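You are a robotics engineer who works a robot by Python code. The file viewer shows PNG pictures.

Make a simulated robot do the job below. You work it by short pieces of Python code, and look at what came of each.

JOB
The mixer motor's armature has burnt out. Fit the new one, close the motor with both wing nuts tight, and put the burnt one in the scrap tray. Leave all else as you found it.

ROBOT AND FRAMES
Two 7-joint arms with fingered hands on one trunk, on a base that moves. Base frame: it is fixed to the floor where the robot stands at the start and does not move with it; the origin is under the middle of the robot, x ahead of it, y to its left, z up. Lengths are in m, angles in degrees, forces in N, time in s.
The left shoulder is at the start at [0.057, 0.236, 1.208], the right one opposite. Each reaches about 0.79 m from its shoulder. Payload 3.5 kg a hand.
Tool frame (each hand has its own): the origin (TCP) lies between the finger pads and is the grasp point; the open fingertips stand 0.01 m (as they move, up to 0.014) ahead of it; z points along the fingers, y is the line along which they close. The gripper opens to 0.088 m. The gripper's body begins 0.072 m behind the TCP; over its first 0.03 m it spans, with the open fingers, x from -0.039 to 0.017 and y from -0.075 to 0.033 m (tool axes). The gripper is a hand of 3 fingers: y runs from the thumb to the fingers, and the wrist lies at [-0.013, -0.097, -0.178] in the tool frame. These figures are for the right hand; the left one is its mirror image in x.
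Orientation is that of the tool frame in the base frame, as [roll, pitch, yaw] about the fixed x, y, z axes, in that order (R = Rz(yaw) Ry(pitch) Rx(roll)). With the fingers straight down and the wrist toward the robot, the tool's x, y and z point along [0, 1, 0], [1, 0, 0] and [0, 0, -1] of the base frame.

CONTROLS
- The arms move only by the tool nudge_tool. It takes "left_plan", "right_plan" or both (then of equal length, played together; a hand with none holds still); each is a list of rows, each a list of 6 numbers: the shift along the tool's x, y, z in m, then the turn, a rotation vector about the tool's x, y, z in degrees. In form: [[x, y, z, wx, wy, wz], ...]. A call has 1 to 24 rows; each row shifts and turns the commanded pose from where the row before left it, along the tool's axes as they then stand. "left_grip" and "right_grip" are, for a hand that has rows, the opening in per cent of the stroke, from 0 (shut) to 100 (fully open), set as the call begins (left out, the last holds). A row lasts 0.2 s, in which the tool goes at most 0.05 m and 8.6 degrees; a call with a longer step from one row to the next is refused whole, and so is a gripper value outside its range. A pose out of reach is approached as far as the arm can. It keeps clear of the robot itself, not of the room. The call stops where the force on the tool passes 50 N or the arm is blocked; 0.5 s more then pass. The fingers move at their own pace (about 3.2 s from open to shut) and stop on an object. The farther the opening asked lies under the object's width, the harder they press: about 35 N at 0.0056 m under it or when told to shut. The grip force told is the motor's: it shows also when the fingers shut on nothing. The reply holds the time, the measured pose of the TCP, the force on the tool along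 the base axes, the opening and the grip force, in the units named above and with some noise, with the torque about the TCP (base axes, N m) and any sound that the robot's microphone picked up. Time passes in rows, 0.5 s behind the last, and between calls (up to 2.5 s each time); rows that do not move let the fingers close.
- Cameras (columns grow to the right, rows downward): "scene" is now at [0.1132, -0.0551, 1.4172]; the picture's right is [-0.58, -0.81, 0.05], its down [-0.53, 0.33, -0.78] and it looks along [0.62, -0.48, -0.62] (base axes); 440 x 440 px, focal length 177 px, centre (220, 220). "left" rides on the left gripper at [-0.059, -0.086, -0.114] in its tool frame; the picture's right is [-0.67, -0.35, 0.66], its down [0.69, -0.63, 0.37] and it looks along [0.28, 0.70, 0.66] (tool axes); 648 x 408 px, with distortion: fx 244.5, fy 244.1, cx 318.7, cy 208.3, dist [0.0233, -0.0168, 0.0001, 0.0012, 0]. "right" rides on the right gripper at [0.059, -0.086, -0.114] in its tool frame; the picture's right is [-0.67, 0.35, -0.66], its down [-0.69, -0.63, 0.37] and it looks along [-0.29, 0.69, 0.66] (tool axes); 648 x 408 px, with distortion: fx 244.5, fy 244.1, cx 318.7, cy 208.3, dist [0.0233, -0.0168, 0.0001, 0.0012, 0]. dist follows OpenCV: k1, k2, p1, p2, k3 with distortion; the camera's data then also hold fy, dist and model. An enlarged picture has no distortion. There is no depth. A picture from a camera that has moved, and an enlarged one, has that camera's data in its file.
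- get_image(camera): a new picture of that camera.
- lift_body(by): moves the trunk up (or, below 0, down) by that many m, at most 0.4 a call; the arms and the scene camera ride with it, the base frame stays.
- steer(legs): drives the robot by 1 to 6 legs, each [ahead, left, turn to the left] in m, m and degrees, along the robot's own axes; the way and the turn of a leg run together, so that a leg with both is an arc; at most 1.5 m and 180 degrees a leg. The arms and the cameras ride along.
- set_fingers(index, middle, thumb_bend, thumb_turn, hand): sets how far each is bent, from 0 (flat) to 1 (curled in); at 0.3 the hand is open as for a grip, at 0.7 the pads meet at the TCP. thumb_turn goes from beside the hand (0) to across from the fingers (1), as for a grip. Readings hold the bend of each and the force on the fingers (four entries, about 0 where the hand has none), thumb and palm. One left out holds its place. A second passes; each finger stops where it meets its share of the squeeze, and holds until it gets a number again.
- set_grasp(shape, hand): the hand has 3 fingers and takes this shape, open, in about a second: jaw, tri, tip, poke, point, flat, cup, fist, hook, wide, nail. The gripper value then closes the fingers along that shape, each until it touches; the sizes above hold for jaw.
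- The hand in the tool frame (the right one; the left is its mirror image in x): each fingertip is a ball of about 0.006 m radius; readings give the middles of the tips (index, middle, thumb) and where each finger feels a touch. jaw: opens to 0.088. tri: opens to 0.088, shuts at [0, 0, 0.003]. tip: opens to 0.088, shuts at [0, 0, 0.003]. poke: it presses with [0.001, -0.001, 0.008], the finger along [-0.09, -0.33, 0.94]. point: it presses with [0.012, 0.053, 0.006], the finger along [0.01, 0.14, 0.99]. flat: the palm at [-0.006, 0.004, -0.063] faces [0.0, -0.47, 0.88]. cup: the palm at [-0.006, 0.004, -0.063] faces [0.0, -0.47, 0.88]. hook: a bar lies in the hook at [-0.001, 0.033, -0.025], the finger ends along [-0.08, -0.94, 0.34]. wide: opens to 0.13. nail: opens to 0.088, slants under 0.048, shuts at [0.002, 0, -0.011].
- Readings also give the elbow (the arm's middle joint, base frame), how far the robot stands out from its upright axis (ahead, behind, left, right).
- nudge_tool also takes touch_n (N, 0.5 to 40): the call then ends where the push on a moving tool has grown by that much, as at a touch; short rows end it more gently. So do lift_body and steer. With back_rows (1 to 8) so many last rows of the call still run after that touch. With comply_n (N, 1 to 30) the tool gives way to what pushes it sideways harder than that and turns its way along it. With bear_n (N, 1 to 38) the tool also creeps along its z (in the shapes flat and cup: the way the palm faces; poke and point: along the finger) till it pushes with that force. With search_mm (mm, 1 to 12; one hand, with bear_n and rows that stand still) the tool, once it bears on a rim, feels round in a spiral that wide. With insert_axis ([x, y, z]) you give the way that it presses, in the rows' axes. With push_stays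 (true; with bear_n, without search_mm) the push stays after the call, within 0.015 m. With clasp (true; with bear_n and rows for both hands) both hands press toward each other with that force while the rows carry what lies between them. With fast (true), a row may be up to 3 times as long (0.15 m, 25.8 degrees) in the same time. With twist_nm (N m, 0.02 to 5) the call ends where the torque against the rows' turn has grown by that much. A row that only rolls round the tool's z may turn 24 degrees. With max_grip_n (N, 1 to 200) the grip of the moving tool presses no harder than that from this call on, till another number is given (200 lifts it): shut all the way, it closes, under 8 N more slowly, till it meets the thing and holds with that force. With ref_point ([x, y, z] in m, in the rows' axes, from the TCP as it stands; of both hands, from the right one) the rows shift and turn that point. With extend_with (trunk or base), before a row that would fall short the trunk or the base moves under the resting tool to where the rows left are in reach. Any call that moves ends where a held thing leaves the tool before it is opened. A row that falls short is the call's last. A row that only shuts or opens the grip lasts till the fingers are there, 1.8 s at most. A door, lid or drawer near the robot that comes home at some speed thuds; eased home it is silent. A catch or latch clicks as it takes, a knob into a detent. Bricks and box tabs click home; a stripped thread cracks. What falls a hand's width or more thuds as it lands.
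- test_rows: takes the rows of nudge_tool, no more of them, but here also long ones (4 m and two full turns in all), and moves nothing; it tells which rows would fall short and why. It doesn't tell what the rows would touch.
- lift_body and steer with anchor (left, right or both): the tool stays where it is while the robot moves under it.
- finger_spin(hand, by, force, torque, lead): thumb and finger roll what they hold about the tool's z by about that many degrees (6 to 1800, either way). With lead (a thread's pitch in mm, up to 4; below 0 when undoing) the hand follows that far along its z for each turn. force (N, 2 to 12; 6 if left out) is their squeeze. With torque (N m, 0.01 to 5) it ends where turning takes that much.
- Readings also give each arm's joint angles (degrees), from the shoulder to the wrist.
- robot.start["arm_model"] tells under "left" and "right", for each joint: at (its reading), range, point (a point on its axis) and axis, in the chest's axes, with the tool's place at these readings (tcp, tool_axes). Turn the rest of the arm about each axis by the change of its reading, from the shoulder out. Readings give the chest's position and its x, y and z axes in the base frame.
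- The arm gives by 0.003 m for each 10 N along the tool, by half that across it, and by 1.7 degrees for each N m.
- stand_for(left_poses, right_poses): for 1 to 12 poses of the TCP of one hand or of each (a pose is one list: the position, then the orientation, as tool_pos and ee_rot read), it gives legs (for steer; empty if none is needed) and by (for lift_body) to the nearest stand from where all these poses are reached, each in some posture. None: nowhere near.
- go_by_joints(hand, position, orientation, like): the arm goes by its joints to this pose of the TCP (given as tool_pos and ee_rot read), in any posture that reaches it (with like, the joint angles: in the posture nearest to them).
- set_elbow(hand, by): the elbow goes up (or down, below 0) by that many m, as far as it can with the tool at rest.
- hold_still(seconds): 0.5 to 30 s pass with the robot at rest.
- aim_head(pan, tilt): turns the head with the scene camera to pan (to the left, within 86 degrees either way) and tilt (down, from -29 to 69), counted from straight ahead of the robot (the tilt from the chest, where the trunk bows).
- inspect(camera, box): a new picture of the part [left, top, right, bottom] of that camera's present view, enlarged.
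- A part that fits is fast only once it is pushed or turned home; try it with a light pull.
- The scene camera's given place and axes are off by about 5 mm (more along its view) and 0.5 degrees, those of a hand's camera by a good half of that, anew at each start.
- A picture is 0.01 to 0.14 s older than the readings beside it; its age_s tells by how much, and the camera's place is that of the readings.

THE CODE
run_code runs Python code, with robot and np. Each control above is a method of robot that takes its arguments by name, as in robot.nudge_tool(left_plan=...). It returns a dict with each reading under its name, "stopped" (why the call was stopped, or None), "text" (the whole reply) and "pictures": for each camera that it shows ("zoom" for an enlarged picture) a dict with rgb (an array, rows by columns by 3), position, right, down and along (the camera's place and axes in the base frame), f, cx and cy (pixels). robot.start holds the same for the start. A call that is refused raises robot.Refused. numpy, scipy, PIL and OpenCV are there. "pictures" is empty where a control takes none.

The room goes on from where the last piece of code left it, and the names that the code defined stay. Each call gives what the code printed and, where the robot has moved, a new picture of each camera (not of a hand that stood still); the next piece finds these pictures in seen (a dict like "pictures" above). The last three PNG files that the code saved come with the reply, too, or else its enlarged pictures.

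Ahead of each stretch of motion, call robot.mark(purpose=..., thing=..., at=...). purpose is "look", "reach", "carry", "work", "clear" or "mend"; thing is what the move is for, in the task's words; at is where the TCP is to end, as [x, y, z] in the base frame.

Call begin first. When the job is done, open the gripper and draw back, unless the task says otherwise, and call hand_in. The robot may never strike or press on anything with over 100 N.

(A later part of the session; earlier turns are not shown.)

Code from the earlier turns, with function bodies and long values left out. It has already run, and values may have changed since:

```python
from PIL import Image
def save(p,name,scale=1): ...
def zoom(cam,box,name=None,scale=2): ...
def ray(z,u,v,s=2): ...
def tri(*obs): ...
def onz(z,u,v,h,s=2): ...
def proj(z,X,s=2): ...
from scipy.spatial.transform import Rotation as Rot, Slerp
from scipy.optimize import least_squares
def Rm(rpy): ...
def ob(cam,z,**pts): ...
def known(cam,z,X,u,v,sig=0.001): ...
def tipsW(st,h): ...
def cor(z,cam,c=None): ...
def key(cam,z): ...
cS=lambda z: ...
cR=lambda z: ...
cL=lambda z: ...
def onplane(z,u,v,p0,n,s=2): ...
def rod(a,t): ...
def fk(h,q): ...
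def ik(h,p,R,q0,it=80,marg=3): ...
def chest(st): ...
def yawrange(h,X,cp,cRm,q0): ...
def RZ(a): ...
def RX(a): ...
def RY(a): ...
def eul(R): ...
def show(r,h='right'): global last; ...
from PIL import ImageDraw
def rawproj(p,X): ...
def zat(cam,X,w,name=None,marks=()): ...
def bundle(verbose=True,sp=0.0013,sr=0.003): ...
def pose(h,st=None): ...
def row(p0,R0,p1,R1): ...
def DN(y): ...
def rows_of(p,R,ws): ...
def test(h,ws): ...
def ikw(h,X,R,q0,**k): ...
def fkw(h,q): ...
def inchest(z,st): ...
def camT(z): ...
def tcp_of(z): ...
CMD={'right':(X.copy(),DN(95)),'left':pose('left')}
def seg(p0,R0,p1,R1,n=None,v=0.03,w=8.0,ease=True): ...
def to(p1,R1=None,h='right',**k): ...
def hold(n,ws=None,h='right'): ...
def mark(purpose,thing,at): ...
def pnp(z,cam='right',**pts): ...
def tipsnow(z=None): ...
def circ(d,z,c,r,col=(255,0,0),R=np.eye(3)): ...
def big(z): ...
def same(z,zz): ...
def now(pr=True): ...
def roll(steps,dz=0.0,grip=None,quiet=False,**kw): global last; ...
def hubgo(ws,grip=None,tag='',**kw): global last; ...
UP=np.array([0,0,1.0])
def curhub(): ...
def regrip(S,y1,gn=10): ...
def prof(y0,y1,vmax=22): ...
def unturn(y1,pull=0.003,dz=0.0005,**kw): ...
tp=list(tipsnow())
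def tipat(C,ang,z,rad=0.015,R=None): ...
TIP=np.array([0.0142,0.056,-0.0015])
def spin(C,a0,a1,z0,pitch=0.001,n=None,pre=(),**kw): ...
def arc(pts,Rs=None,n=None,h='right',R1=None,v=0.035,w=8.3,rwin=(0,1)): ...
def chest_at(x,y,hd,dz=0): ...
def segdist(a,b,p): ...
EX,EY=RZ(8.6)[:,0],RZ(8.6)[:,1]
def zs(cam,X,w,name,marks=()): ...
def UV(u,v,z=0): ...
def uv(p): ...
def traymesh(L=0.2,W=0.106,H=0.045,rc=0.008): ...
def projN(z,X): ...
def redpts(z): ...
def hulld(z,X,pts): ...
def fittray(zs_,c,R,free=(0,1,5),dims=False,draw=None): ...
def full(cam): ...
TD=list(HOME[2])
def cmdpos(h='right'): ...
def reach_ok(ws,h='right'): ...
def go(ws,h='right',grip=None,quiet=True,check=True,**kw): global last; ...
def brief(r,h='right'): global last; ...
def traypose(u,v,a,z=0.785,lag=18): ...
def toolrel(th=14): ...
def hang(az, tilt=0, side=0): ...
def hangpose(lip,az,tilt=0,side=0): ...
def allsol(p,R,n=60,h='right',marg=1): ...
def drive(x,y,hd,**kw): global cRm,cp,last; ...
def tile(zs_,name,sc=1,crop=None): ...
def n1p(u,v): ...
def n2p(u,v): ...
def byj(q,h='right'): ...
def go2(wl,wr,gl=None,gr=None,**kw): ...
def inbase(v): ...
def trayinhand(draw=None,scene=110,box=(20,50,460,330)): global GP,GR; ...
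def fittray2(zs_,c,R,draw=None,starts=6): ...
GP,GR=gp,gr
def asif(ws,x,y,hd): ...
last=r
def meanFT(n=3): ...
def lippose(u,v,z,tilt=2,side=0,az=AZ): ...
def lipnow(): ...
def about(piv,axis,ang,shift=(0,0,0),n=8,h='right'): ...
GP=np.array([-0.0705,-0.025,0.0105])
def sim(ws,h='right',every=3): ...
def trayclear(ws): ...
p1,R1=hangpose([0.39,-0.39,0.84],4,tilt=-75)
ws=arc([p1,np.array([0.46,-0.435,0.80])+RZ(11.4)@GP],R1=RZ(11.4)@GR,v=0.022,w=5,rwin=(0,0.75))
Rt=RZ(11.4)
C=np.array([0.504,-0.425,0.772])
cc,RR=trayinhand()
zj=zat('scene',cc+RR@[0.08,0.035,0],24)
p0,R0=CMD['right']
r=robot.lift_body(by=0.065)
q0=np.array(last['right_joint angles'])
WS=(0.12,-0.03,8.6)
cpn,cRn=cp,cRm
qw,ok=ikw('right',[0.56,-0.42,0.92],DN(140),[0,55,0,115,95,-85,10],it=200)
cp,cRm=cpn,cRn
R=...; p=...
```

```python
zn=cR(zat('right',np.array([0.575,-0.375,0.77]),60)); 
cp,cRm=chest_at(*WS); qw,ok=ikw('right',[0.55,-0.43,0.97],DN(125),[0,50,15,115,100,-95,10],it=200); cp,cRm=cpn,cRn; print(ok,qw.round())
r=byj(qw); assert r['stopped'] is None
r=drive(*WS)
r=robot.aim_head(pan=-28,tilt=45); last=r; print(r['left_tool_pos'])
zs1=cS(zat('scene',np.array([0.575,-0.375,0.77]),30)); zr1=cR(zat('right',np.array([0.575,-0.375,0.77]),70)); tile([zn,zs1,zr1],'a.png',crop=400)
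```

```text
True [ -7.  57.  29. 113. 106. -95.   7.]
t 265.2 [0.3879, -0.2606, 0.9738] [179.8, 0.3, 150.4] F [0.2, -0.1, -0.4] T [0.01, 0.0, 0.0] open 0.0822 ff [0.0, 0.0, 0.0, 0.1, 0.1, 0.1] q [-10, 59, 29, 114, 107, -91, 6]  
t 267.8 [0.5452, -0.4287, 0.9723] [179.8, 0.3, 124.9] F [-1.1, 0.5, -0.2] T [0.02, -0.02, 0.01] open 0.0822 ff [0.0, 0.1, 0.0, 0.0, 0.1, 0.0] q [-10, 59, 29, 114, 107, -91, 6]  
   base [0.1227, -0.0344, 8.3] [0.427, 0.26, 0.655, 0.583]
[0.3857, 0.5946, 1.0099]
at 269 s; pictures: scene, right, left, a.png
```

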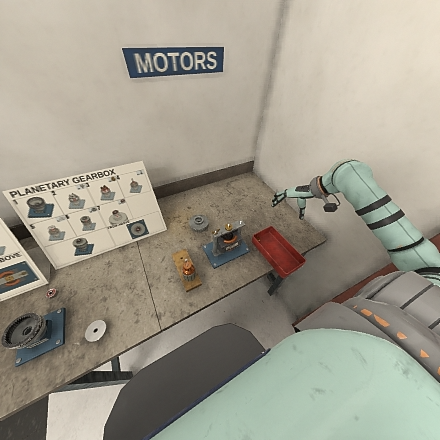

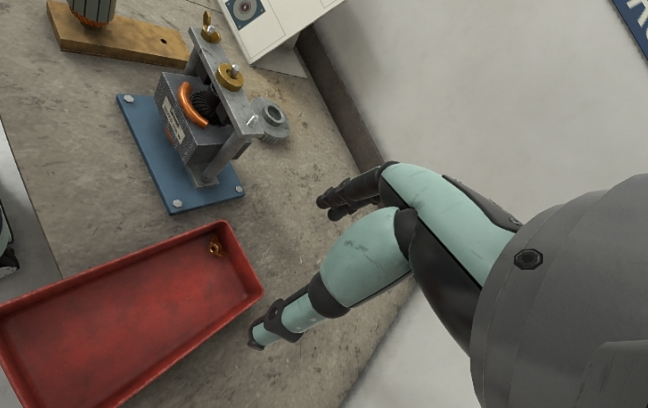

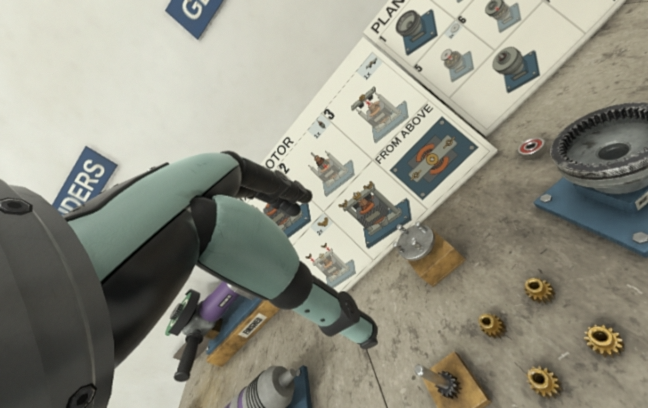

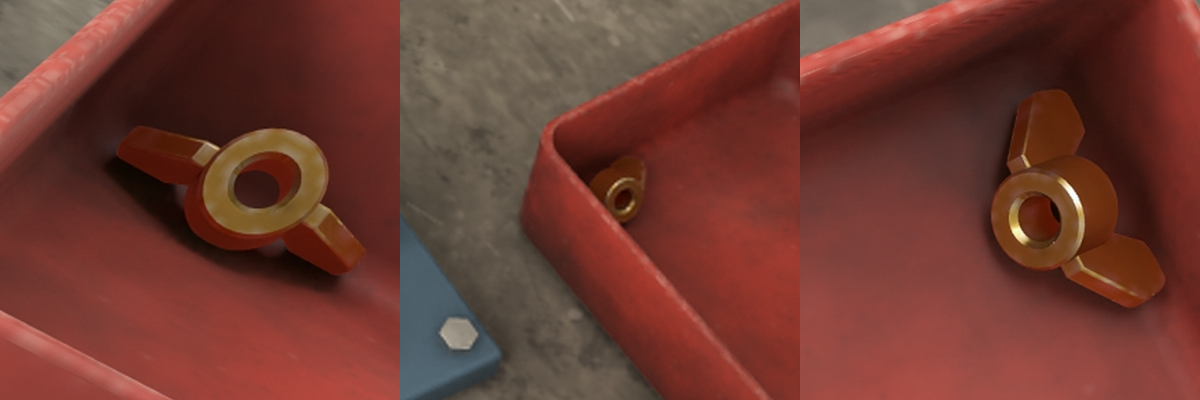

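```python
def A_(u,v): return (zn,u+124,v+5,1)
def B_(u,v): return (zs1,u-400+20,v+20,1)
def C_(u,v): return (zr1,u-800+124,v+5,1)
# nut model: hub r 7.2 x 8, wing outline (r, z), 2.6 thick
WING=np.array([(5.0,7.5),(8.9,19.2),(12.0,20.3),(14.8,20.2),(16.6,18.6),(17.4,15.5),(17.1,12.4),(8.6,2.6),(7.0,2.9)])/1000
def nutlines():
    t=np.linspace(0,2*np.pi,33); L=[np.c_[r*np.cos(t),r*np.sin(t),z+0*t] for r,z in ((0.0072,0),(0.0072,0.008))]
    for sx in (1,-1):
        for y in (0.0013,-0.0013): L.append(np.c_[sx*WING[:,0],y+0*WING[:,0],WING[:,1]])
    return L
def drawnut(z,c,R):
    im=Image.fromarray(z['rgb']); d=ImageDraw.Draw(im)
    for l in nutlines(): d.line([tuple(v) for v in projN(z,c+l@R.T)],fill=(0,255,0))
    return im
def nutpnp(obs,c,R,zc=None):
    def res(x):
        cc,RR=c+x[:3],Rot.from_rotvec(x[3:]).as_matrix()@R
        out=[projN(o[0],[cc+RR@(np.array(m)/1000)])[0]-np.array(o[1:3])/o[3] for m,o in obs]
        if zc is not None: out.append([(min((cc+l@RR.T)[:,2].min() for l in nutlines())-zc)*20000])
        return np.concatenate(out)
    s=least_squares(res,np.zeros(6),x_scale=0.01); cc,RR=c+s.x[:3],Rot.from_rotvec(s.x[3:]).as_matrix()@R
    print('nut base',cc,'axis',RR[:,2].round(3),'span',RR[:,0].round(3),'rms',np.sqrt((s.fun**2).mean()).round(1)); return cc,RR
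c,e=tri(A_(264,181),B_(623,199),C_(1035,219)); print(c,e)
z=full('right'); TRc,TRR,_=fittray([z,cS(zat('scene',np.array([0.505,-0.425,0.77]),90))],np.array([0.505,-0.423,0.761]),RZ(11),free=(0,1,2,5))
print('nut base in tray',TRR.T@(c-TRc))
ax=RZ(56)@[0.9,0,-0.43]; R0=np.array([np.cross(UP,ax)/0.9,np.cross(ax,np.cross(UP,ax)/0.9),ax]).T; R0=Rot.from_matrix(R0).as_matrix()
obs=[((0,0,0),C_(1035,219)),((8.9,1.3,19.2),C_(1084,131)),((-8.9,1.3,19.2),C_(1146,241)),((8.6,1.3,2.6),C_(1023,157)),((-8.6,1.3,2.6),C_(1083,269)),((-17.1,1.3,12.4),C_(1144,299)),((17.1,1.3,12.4),C_(1034,92))]
NC,NRo=nutpnp(obs,c,R0,zc=TRc[2]+0.003); print(TRR.T@(NC-TRc))
tile([drawnut(zz,NC,NRo) for zz in (zn,zs1,zr1)],'a.png',crop=400)
```

```text
[ 0.5764 -0.3786  0.7749] [0.5, 0.6, 0.2]
tray [ 0.5033 -0.4225  0.7596] [ 0.   0.  11.5]  med px 0.39 362
nut base in tray [0.0803 0.0285 0.0153]
nut base [ 0.5762 -0.3791  0.7748] axis [ 0.821  0.184 -0.541] span [-0.211  0.977  0.012] rms 1.6
[0.0801 0.0281 0.0152]
at 269 s; pictures: a.png
```

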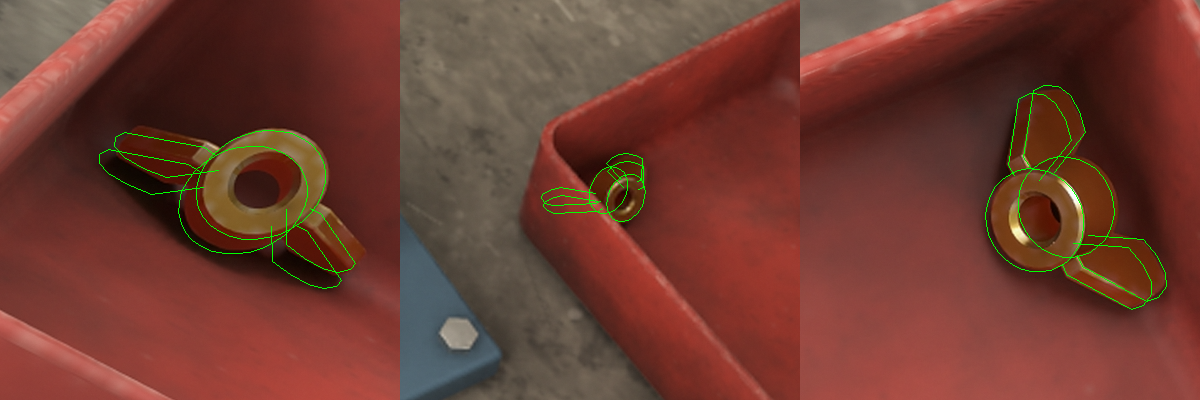

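```python
XT,YT=TRR[:,0],TRR[:,1]; FL=TRc[2]+0.003
RF=DN(101.5)@RX(4)
tip0=np.r_[(NC+XT*0.006)[:2],FL+0.040]
r=robot.set_grasp(shape='point',hand='right'); last=r
r=go(arc([tip0-RF@TIP+UP*0.05,tip0-RF@TIP],R1=RF)); print(r['right_fingertips'])
def tipT():
    p,R=now(False); t=p+R@np.array(last['right_fingertips'][0]); print('   tip in tray',TRR.T@(t-TRc)-[0,0,0.003],'true-cmd',((p-CMD['right'][0])*1000).round(1)); return t
t=tipT()
def two(X,ws=34,wr=130,name='a.png',marks=()):
    out=[];ims=[]
    for cam,w in (('scene',ws),('right',wr)):
        z=cor(zat(cam,X,w),cam); im=Image.fromarray(z['rgb']); d=ImageDraw.Draw(im)
        for m in marks:
            a,b=projN(z,[m])[0]; d.ellipse([a-1.5,b-1.5,a+1.5,b+1.5],fill=(0,255,0))
        out.append(z); ims.append(im)
    tile(ims,name); return out
za,zb_=two(NC+UP*0.01,marks=[NC,t])
```

```text
t 272.5 [0.5308, -0.4027, 0.8047] [-175.9, 0.0, 101.4] F [0.5, 0.1, 0.8] T [0.01, 0.01, -0.02] open 0.0 ff [0.0, 0.0, 0.0, 0.0, 0.0, 0.0] q [-12, 36, 14, 112, 64, -79, 19]  
[[0.0118, 0.0538, -0.0003], [-0.008, -0.0061, -0.0477], [0.0151, 0.0259, -0.0235]]
   tip in tray [0.0835 0.0258 0.0381] true-cmd [-0.3  0.1 -0.7]
at 273 s; pictures: scene, right, a.png
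```

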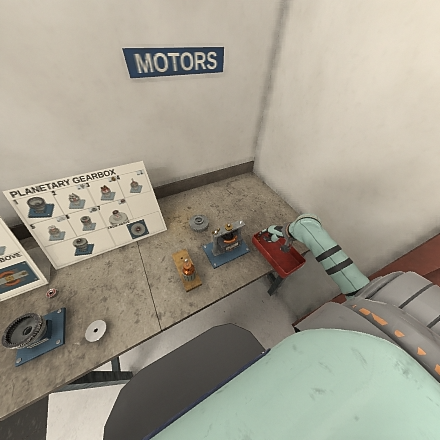

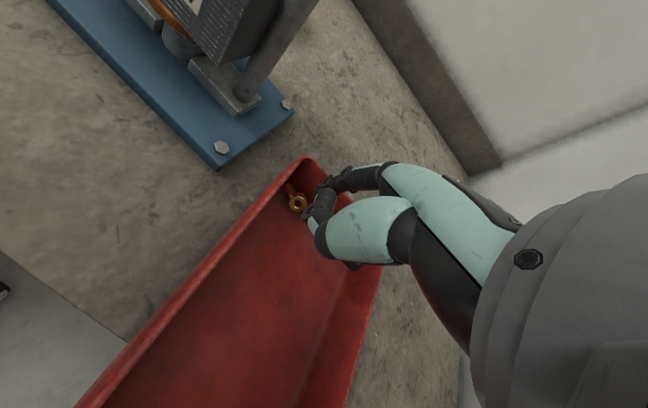

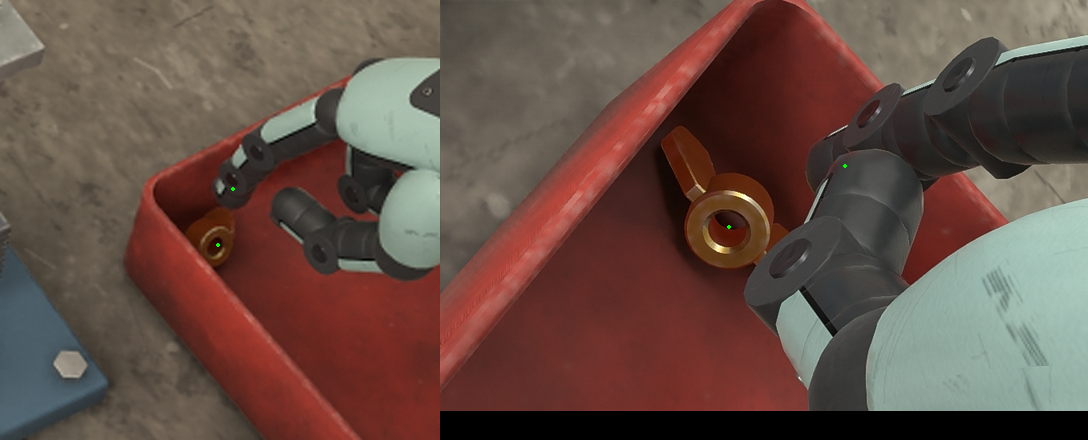

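```python
TIP=np.array(last['right_fingertips'][0])
p0=CMD['right'][0]+XT*0.003+YT*0.0022-UP*0.010
r=go(to(p0,n=3)+[(p0-UP*0.001*i,RF) for i in range(1,14)],touch_n=3); t=tipT()
p0=CMD['right'][0]
r=go([(p0-XT*0.002*i,RF) for i in range(1,8)],bear_n=1.5,insert_axis=[float(v) for v in RF.T@-UP]); t=tipT()
za,zb_=two(NC+UP*0.005-XT*0.01,marks=[NC,t])
```

```text
t 276.3 [0.5331, -0.3986, 0.7856] [-176.1, 0.0, 101.6] F [0.2, 0.3, 2.6] T [0.06, -0.08, -0.03] open 0.0806 ff [2.2, 0.0, 0.0, 0.0, 0.0, 0.0] q [-11, 35, 12, 109, 61, -76, 16] [[0.0102, 0.0509, 0.0039], None, None] ["stopped in row 16 (right hand): the force on the tool changed by as much as was asked; the commanded pose now lies on the row's line, as far along as the tool got"]
   tip in tray [0.086  0.0287 0.0179] true-cmd [ 0.4  0.3 -1.4]
t 278.7 [0.5187, -0.4016, 0.7865] [-176.1, 0.0, 101.5] F [-0.2, 0.1, 1.0] T [0.05, -0.1, 0.02] open 0.0 ff [1.3, 0.1, 0.1, 0.1, 0.1, 0.1] q [-14, 35, 13, 111, 62, -75, 16] [[0.0096, 0.0575, 0.0041], None, None] 
   tip in tray [0.0736 0.0289 0.0192] true-cmd [ 1.  -0.2 -1. ]
at 279 s; pictures: scene, right, a.png
```

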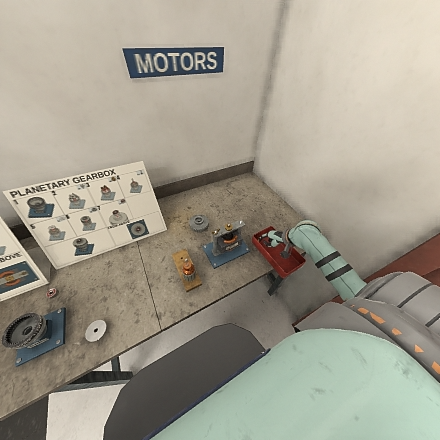

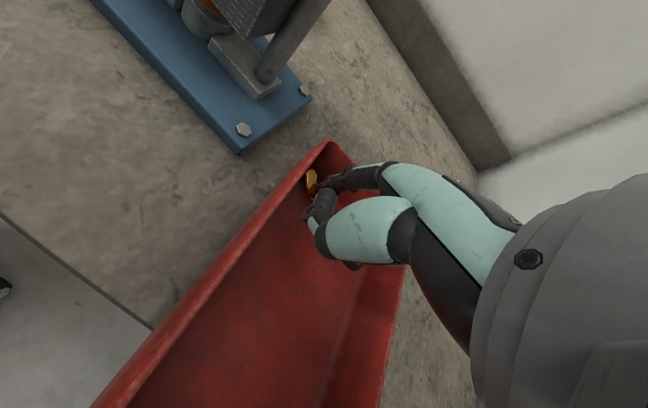

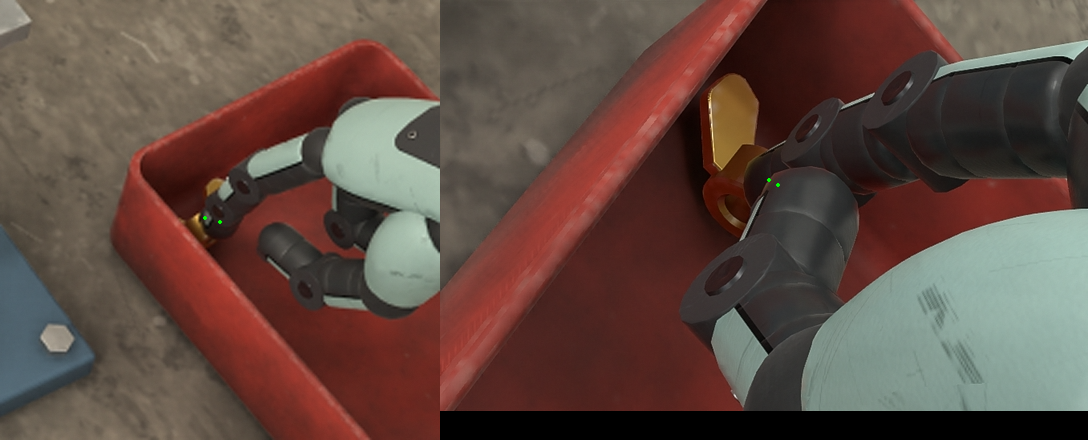

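```python
p0=CMD['right'][0]
r=go([(p0-XT*0.0015*i,RF) for i in range(1,9)],bear_n=1.5,insert_axis=[float(v) for v in RF.T@-UP]); t=tipT()
za,zb_=two(NC+UP*0.0-XT*0.01,marks=[t])
```

```text
t 280.5 [0.5077, -0.4047, 0.7843] [-176.0, 0.0, 101.6] F [-0.5, -0.7, 0.1] T [-0.03, 0.04, 0.02] open 0.0 ff [0.0, 0.0, 0.0, 0.0, 0.0, 0.0] q [-16, 35, 13, 113, 62, -74, 15]  
   tip in tray [0.0617 0.0295 0.0172] true-cmd [ 0.2  1.  -0.8]
at 281 s; pictures: scene, right, a.png
```

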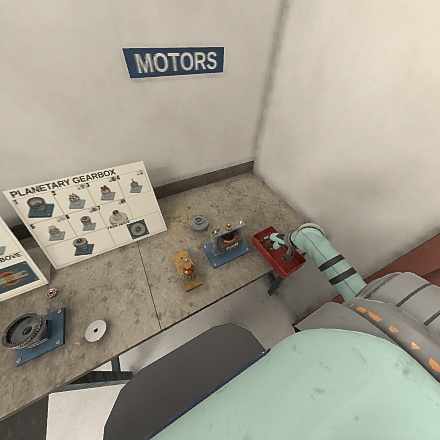

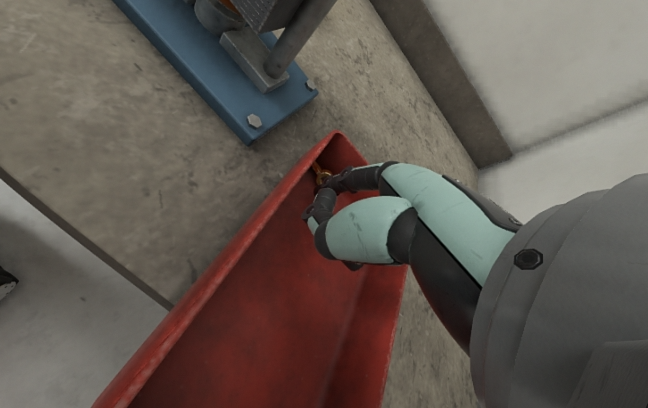

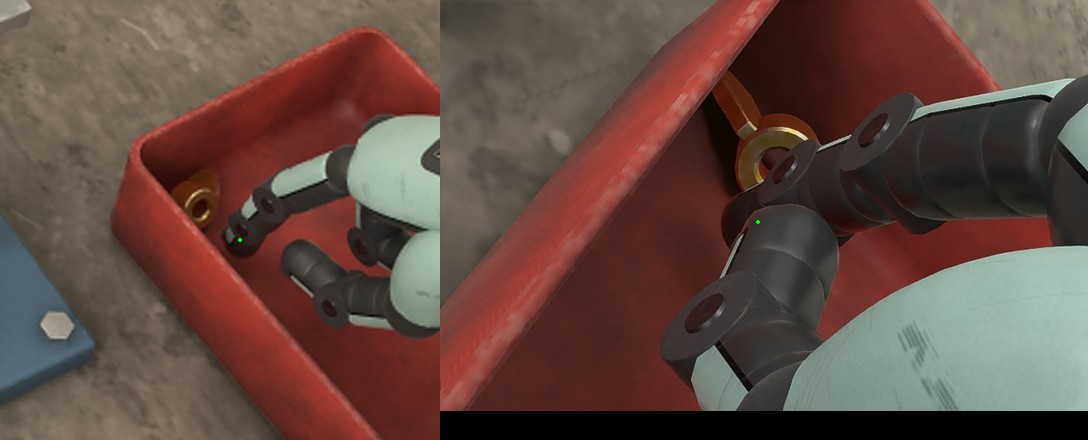

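```python
def TT(x,y,h): return TRc+TRR@[x,y,h+0.003]
OFF=np.array([0.0004,0.0005,-0.001])
def tipgo(pts,R,step=0.004,**kw):
    p,R0=CMD['right']; cur=p+R0@TIP; ws=[]
    for k,x in enumerate(pts):
        tg=TT(*x[:3])-OFF; sg=seg(cur,R0 if k==0 else R,tg,R,v=x[3] if len(x)>3 else step,w=6,ease=False)
        ws+=[(a-b@TIP,b) for a,b in sg]; cur=tg
    assert len(ws)<=24,len(ws)
    r=go(ws,**kw); return tipT()
RF2=Rot.from_rotvec(XT*np.radians(10)).as_matrix()@DN(114)@RX(4)
t=tipgo([(0.066,0.0415,0.013),(0.0772,0.0418,0.011),(0.0772,0.014,0.011,0.002)],RF2,touch_n=5)
za,zb_=two(TT(0.08,0.02,0.01),marks=[t])
```

```text
t 285.1 [0.531, -0.4273, 0.7731] [-177.9, -9.8, 113.9] F [-0.7, 0.4, 0.0] T [0.01, -0.01, 0.01] open 0.0 ff [0.1, 0.0, 0.0, 0.0, 0.0, 0.1] q [-10, 42, 13, 94, 90, -72, -10]  
   tip in tray [0.0763 0.0139 0.0096] true-cmd [-0.3  0.3 -1.8]
at 285 s; pictures: scene, right, a.png
```

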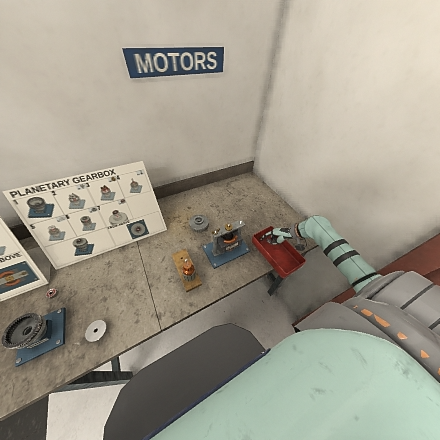

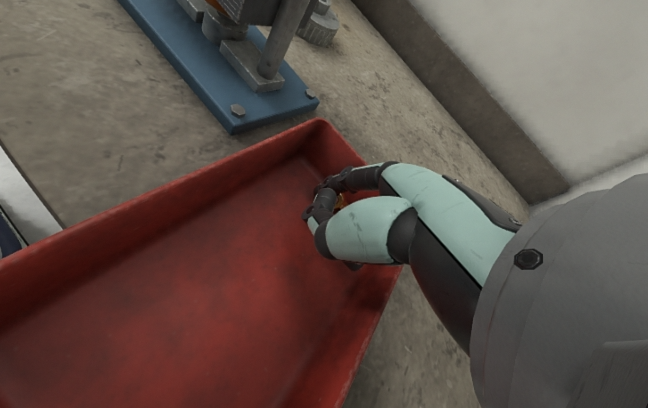

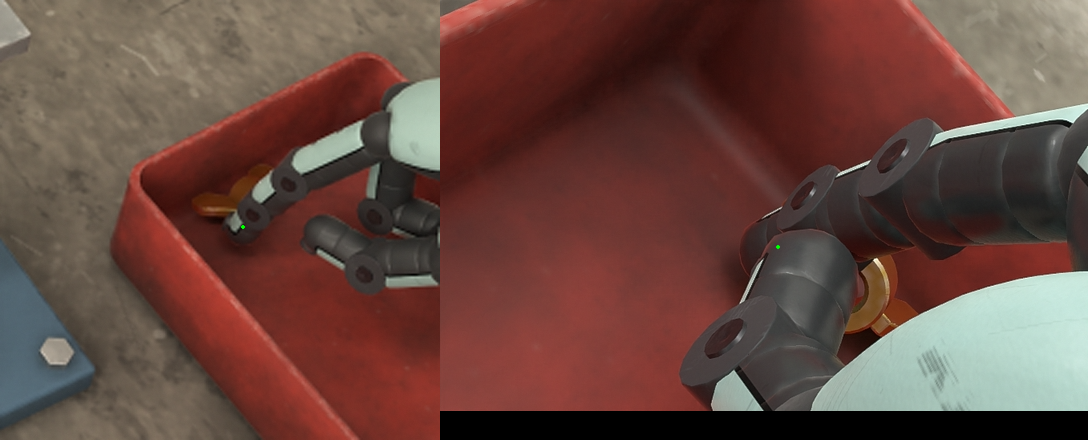

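```python
RF3=Rot.from_rotvec(YT*np.radians(-10)).as_matrix()@DN(180)@RX(14)
t=tipgo([(0.074,0.019,0.016),(0.076,0.016,0.036,0.01)],RF2)
t=tipgo([(0.083,0.003,0.042,0.01)],RF3)
za,zb_=two(TT(0.083,0.0,0.01),marks=[t])
```

```text
t 286.6 [0.5294, -0.4252, 0.7984] [-177.8, -9.8, 113.8] F [0.5, 1.0, -1.0] T [-0.01, -0.01, 0.01] open 0.0 ff [0.0, 0.0, 0.0, 0.0, 0.0, 0.0] q [-11, 45, 14, 98, 91, -73, -5]  
   tip in tray [0.0762 0.0156 0.0346] true-cmd [ 0.7  0.4 -1.9]
t 289.4 [0.5937, -0.4565, 0.8172] [-168.1, 9.5, 179.7] F [1.1, -0.4, -0.1] T [-0.01, 0.0, 0.03] open 0.0 ff [0.0, 0.0, 0.1, 0.0, 0.1, 0.0] q [10, 52, 5, 79, 107, -100, -62]  
   tip in tray [0.0833 0.0034 0.0408] true-cmd [ 0.7  1.2 -1.9]
at 289 s; pictures: scene, right, a.png
```

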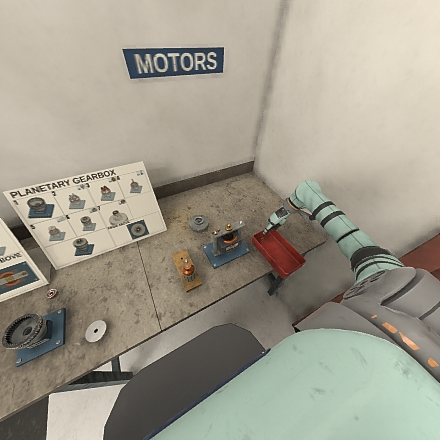

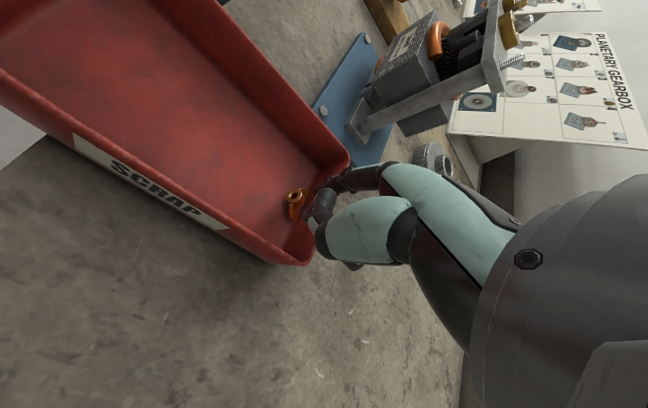

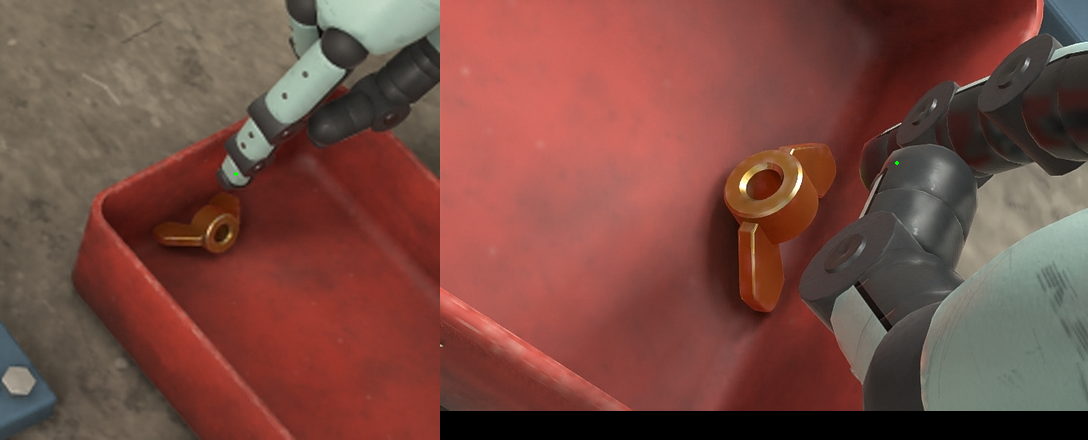

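```python
def R_(u,v): return (zb_,u-440,v,1)
def S_(u,v): return (za,u,v,1)
print(tri(R_(764,183),S_(221,233)))
obs=[((0,0,0),R_(764,183)),((8.9,1.3,19.2),R_(835,176)),((-8.9,1.3,19.2),R_(783,274)),((8.6,1.3,2.6),R_(793,149)),((-8.6,1.3,2.6),R_(751,231)),((-17.1,1.3,12.4),R_(754,297)),((17.1,1.3,12.4),R_(821,144))]
NC,NRo=nutpnp(obs,TT(0.08,0.002,0.012),NRo,zc=TRc[2]+0.003)
z=full('right'); c_,R_t,_=fittray([z],TRc,TRR,free=(0,1,5)); print('nut in old tray frame',TRR.T@(NC-TRc),'tray shift',TRR.T@(c_-TRc))
print('thumb/knuckle in tray',[TRR.T@(now(False)[0]+RF3@np.array(v)-TRc) for v in ([0.015,0.026,-0.016],[0.01,0.01,-0.010],[-0.024,0.025,-0.02])])
tile([drawnut(zz,NC,NRo) for zz in (za,zb_)],'a.png',crop=260)
```

```text
(array([ 0.5817, -0.4033,  0.7726]), [0.1, 0.1])
nut base [ 0.5796 -0.4055  0.7756] axis [ 0.811  0.317 -0.493] span [-0.291  0.948  0.131] rms 6.1
tray [ 0.5033 -0.4207  0.7596] [ 0.   0.  10.3]  med px 0.93 89
nut in old tray frame [0.0782 0.0015 0.016 ] tray shift [0.0004 0.0018 0.    ]
thumb/knuckle in tray [array([ 0.0719, -0.0184,  0.0644]), array([ 0.0738, -0.0361,  0.0627]), array([ 0.1089, -0.0262,  0.0751])]
at 289 s; pictures: a.png
```

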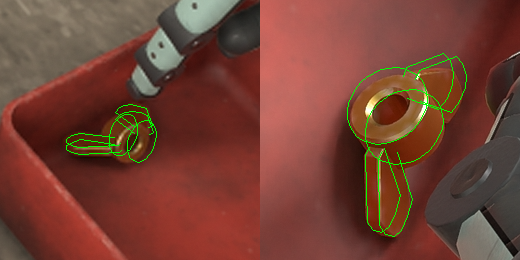

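```python
OFF=np.array([0.0007,0.0012,-0.0019])
t=tipgo([(0.0888,0.0035,0.026,0.005),(0.0888,0.0035,0.011,0.001)],RF3,touch_n=3)
p0=CMD['right'][0]
r=go([(p0-XT*0.0015*i+UP*0.003*min(1,i/7),RF3) for i in range(1,12)],bear_n=1.5,insert_axis=[float(v) for v in RF3.T@-UP]); t=tipT()
za,zb_=two(TT(0.075,0.0,0.01),marks=[t])
```

```text
t 293.2 [0.5979, -0.4558, 0.7932] [-168.1, 9.5, 179.4] F [-0.1, 0.4, 2.0] T [0.09, 0.02, 0.0] open 0.0 ff [1.4, 0.0, 0.1, 0.1, 0.0, 0.0] q [12, 50, 4, 74, 104, -98, -66] [[0.0149, 0.0546, 0.0044], None, None] ["stopped in row 17 (right hand): the force on the tool changed by as much as was asked; the commanded pose now lies on the row's line, as far along as the tool got"]
   tip in tray [0.0877 0.0026 0.0173] true-cmd [ 0.4  0.7 -0.4]
t 296.1 [0.5828, -0.4581, 0.7964] [-168.2, 10.0, 180.0] F [0.2, -0.5, 2.2] T [0.1, 0.04, -0.05] open 0.0808 ff [1.5, 0.0, 0.0, 0.1, 0.0, 0.0] q [8, 51, 5, 78, 105, -97, -66] [[0.0101, 0.0545, 0.0036], None, None] 
   tip in tray [0.0732 0.002  0.0188] true-cmd [ 0.5  0.3 -2.2]
at 296 s; pictures: scene, right, a.png
```

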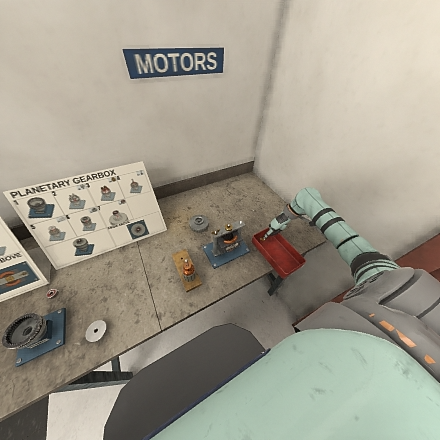

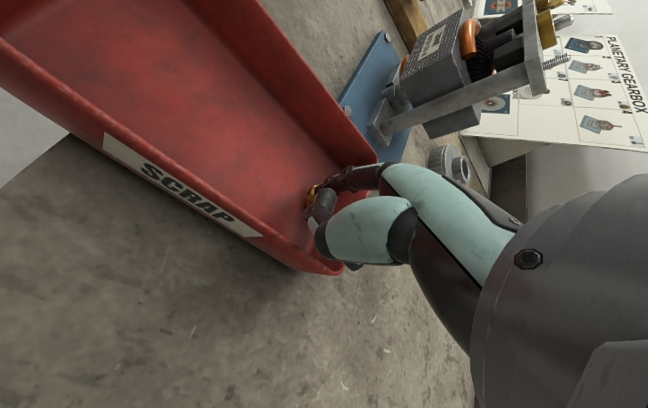

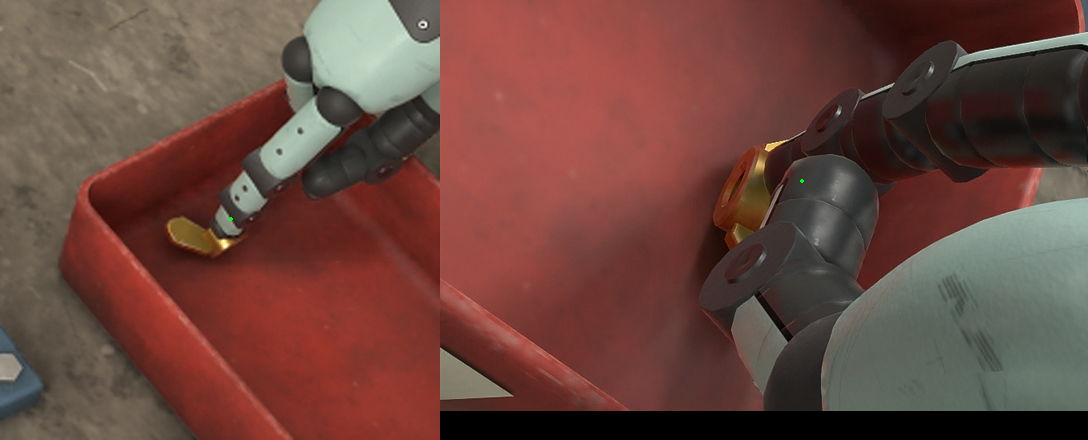

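```python
p0=CMD['right'][0]
r=go([(p0-XT*0.0015*i-UP*0.003*(i/8)**2,RF3) for i in range(1,9)],bear_n=2,insert_axis=[float(v) for v in RF3.T@-UP]); t=tipT()
za,zb_=two(TT(0.07,0.0,0.01),marks=[t])
```

```text
t 298.4 [0.5707, -0.4597, 0.793] [-167.8, 9.8, -179.9] F [-0.9, -0.6, 0.8] T [-0.01, 0.02, 0.03] open 0.0 ff [0.8, 0.1, 0.1, 0.0, 0.1, 0.0] q [6, 51, 6, 80, 105, -97, -66] [[0.009, 0.0542, 0.0028], None, None] 
   tip in tray [0.0611 0.0021 0.016 ] true-cmd [ 0.9 -0.3 -1.3]
at 298 s; pictures: scene, right, a.png
```

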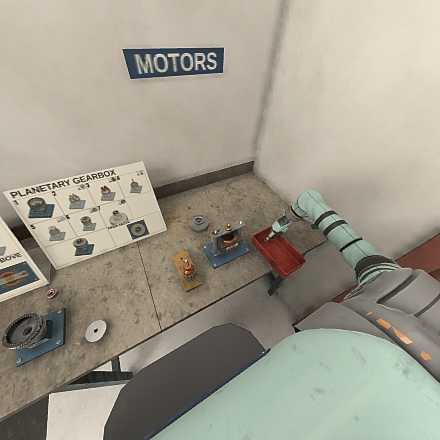

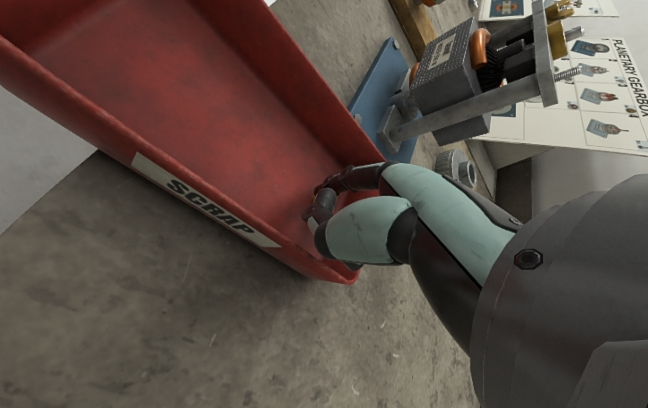

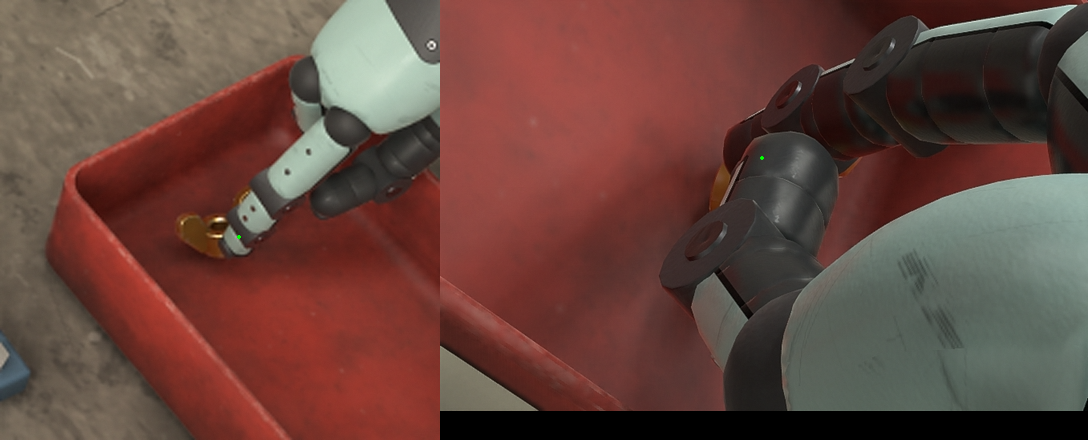

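```python
p0=CMD['right'][0]
ws=[(p0-XT*0.001*i-UP*0.0008*i,RF3) for i in range(1,6)]+[(p0-XT*(0.005+0.002*i)-UP*0.004,RF3) for i in range(1,4)]+[(p0-XT*0.013+UP*0.006*i,RF3) for i in range(0,7)]
r=go(ws); t=tipT()
za,zb_=two(TT(0.07,0.0,0.01),marks=[t])
```

```text
t 301.6 [0.5575, -0.4627, 0.828] [-167.9, 9.8, 179.7] F [0.8, -0.3, 0.7] T [-0.02, -0.02, 0.02] open 0.0804 ff [0.0, 0.0, 0.0, 0.0, 0.0, 0.1] q [2, 56, 8, 87, 110, -98, -61]  
   tip in tray [0.0469 0.0011 0.0522] true-cmd [ 0.4 -0.6 -1.9]
at 302 s; pictures: scene, right, a.png
```

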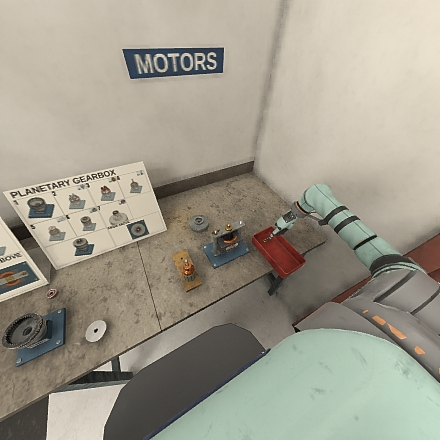

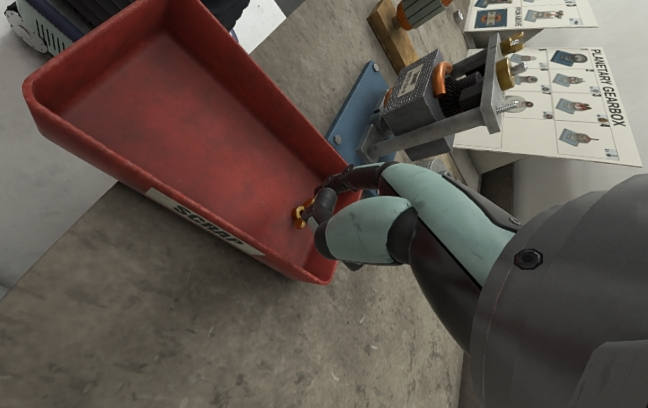

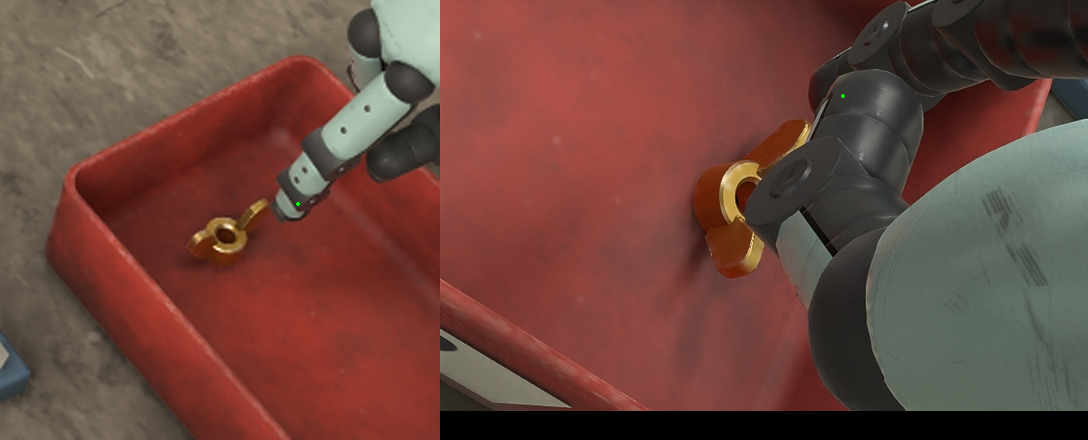

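```python
n_=onz(za,227,232,FL+0.008,1); nT=TRR.T@(n_-TRc); print(nT,TRR.T@(onz(zb_,749-440,194,FL+0.008,1)-TRc))
RF4=DN(110)@RX(8)
OFF=np.array([0.0004,0.0003,-0.0016])
t=tipgo([(0.0825,nT[1],0.036,0.006)],RF4)
t=tipgo([(0.0825,nT[1],0.0078,0.005),(0.048,nT[1],0.0078,0.003),(0.053,nT[1],0.012,0.006),(0.055,nT[1],0.05,0.013)],RF4,touch_n=6)
za,zb_=two(TT(0.035,0.0,0.01),marks=[t])
```

```text
[ 0.0681 -0.0011  0.011 ] [0.0664 0.001  0.011 ]
t 304.4 [0.5385, -0.4382, 0.8077] [-171.9, 0.1, 109.7] F [0.1, 1.0, 0.4] T [-0.01, 0.01, -0.01] open 0.0804 ff [0.0, 0.0, 0.0, 0.1, 0.0, 0.0] q [-10, 46, 12, 104, 76, -78, 9]  
   tip in tray [ 0.0798 -0.0022  0.0353] true-cmd [-0.5 -0.1 -2.6]
t 310.3 [0.5106, -0.4419, 0.8201] [-171.9, 0.2, 109.8] F [-0.6, -0.2, 0.0] T [0.02, 0.01, 0.0] open 0.0804 ff [0.0, 0.1, 0.0, 0.0, 0.1, 0.0] q [-16, 48, 15, 109, 79, -77, 9]  
   tip in tray [ 0.0535 -0.0029  0.0488] true-cmd [ 0.9 -0.5 -3. ]
at 310 s; pictures: scene, right, a.png
```

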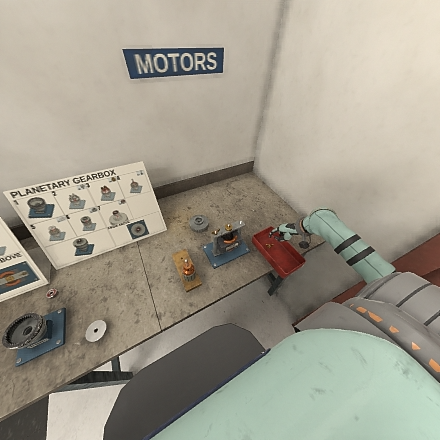

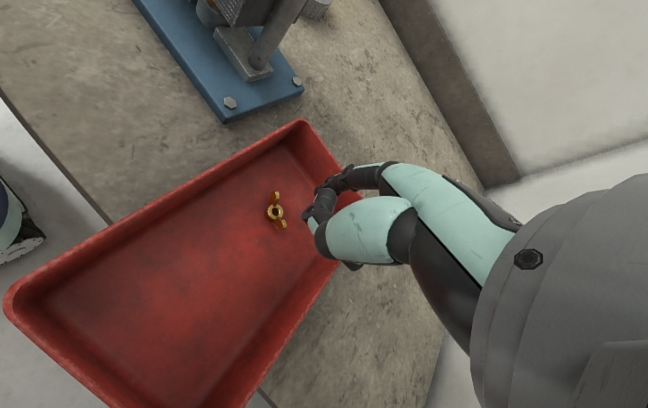

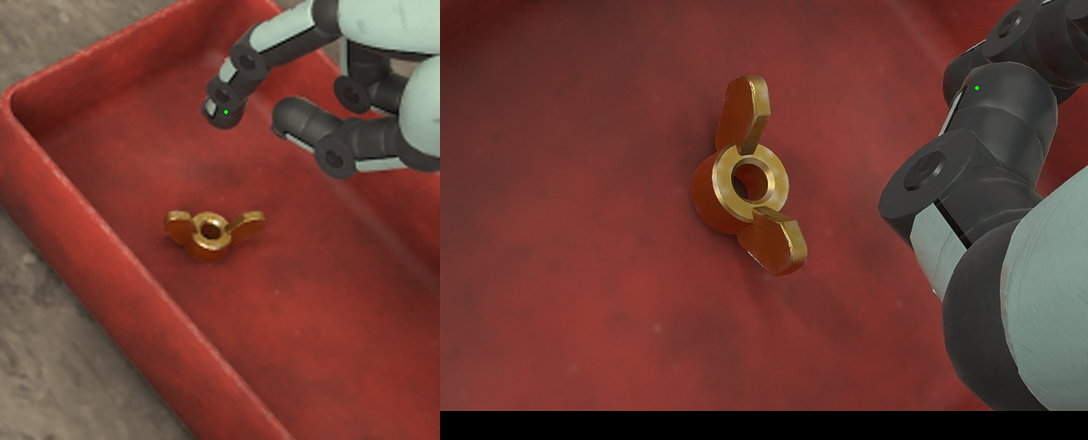

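```python
def upright(z,hub,w1,w2,zb,off=440):
    c=onz(z,hub[0]-off,hub[1],zb+0.008,1); a=onz(z,w1[0]-off,w1[1],zb+0.0202,1); b=onz(z,w2[0]-off,w2[1],zb+0.0202,1)
    y=np.degrees(np.arctan2(*(a-b)[1::-1]))%180; c[2]=zb; print('nut',c,'wing mid',(a+b)/2,'yaw',round(y,1)); return c,y
N1,Y1=upright(zb_,(750,180),(762,95),(797,245),FL); upright(za,(211,228),(179,215),(253,215),FL,0)
r=go(to(N1+UP*0.085,DN(Y1),n=5))
r=robot.set_grasp(shape='nail',hand='right'); brief(r)
r=go(to(N1+UP*0.05,n=11),grip=28); print(r['right_fingertips'])
r=go(to(N1+UP*0.018,n=4)); print(r['right_fingertips']); p,R=now(); tp=p+np.array(r['right_fingertips'])@R.T
za,zb_=two(N1+UP*0.015,marks=list(tp)+[N1+UP*0.008])
```

```text
nut [ 0.5388 -0.4102  0.7626] wing mid [ 0.5368 -0.411   0.7828] yaw 70.9
nut [ 0.5391 -0.4109  0.7626] wing mid [ 0.537  -0.4081  0.7828] yaw 71.9
Traceback (most recent call last):
  File "code105", line 6, in <module>
    r=go(to(N1+UP*0.085,DN(Y1),n=5))
  File "code59", line 16, in go
    r=robot.nudge_tool(**a,**kw); last=r
Refused: row 2 steps farther than a row can; nothing moved
at 310 s; pictures: scene
```

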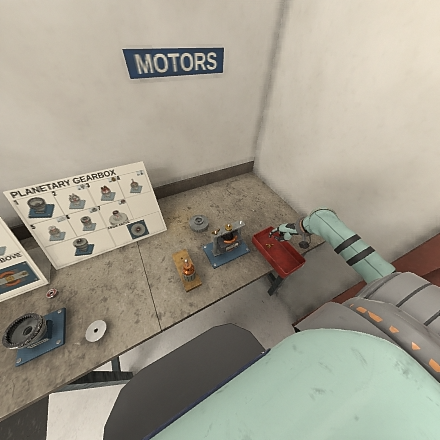

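```python
Y1=76
r=go(to(N1+UP*0.085,DN(Y1)))
r=robot.set_grasp(shape='nail',hand='right'); brief(r)
r=go(to(N1+UP*0.05,n=11),grip=28); print(r['right_fingertips'])
r=go(to(N1+UP*0.018,n=4)); print(r['right_fingertips']); p,R=now(); tp=p+np.array(r['right_fingertips'])@R.T
za,zb_=two(N1+UP*0.015,marks=list(tp)+[N1+UP*0.008])
```

```text
t 311.9 [0.5396, -0.411, 0.846] [179.8, 0.3, 76.0] F [-0.1, 1.0, 1.0] T [-0.03, 0.02, -0.01] open 0.0804 ff [0.0, 0.0, 0.0, 0.0, 0.0, 0.1] q [-11, 34, 14, 122, 48, -89, 52]  
t 312.8 [0.5397, -0.4112, 0.8456] [179.9, 0.2, 76.1] F [0.3, 0.0, -0.8] T [0.0, 0.02, 0.0] open 0.0831 ff [0.0, 0.1, 0.0, 0.1, 0.1, 0.1] q [-11, 34, 14, 121, 49, -89, 52]  
t 315.4 [0.5397, -0.4107, 0.8112] [180.0, 0.1, 76.0] F [-0.7, 0.2, 0.1] T [0.02, -0.02, -0.01] open 0.0247 ff [0.0, 0.0, 0.1, 0.0, 0.1, 0.0] q [-12, 32, 12, 117, 43, -82, 49]  
[[0.0014, 0.0191, -0.0108], [-0.0062, -0.0035, -0.0391], [0.0008, -0.0187, -0.0108]]
t 316.5 [0.5388, -0.4114, 0.7803] [180.0, 0.1, 76.0] F [-0.4, -0.2, -0.8] T [0.02, 0.01, 0.01] open 0.0247 ff [0.1, 0.0, 0.1, 0.1, 0.0, 0.0] q [-12, 30, 9, 112, 38, -74, 46]  
[[0.0014, 0.0191, -0.0108], [-0.0062, -0.0035, -0.0391], [0.0008, -0.0187, -0.0108]]
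   cam-tcp [ 0.5407 -0.4111  0.7792] [-180.     0.1   76. ] minus cmd [ 1.9 -1.  -1.4]
at 317 s; pictures: scene, right, a.png
```

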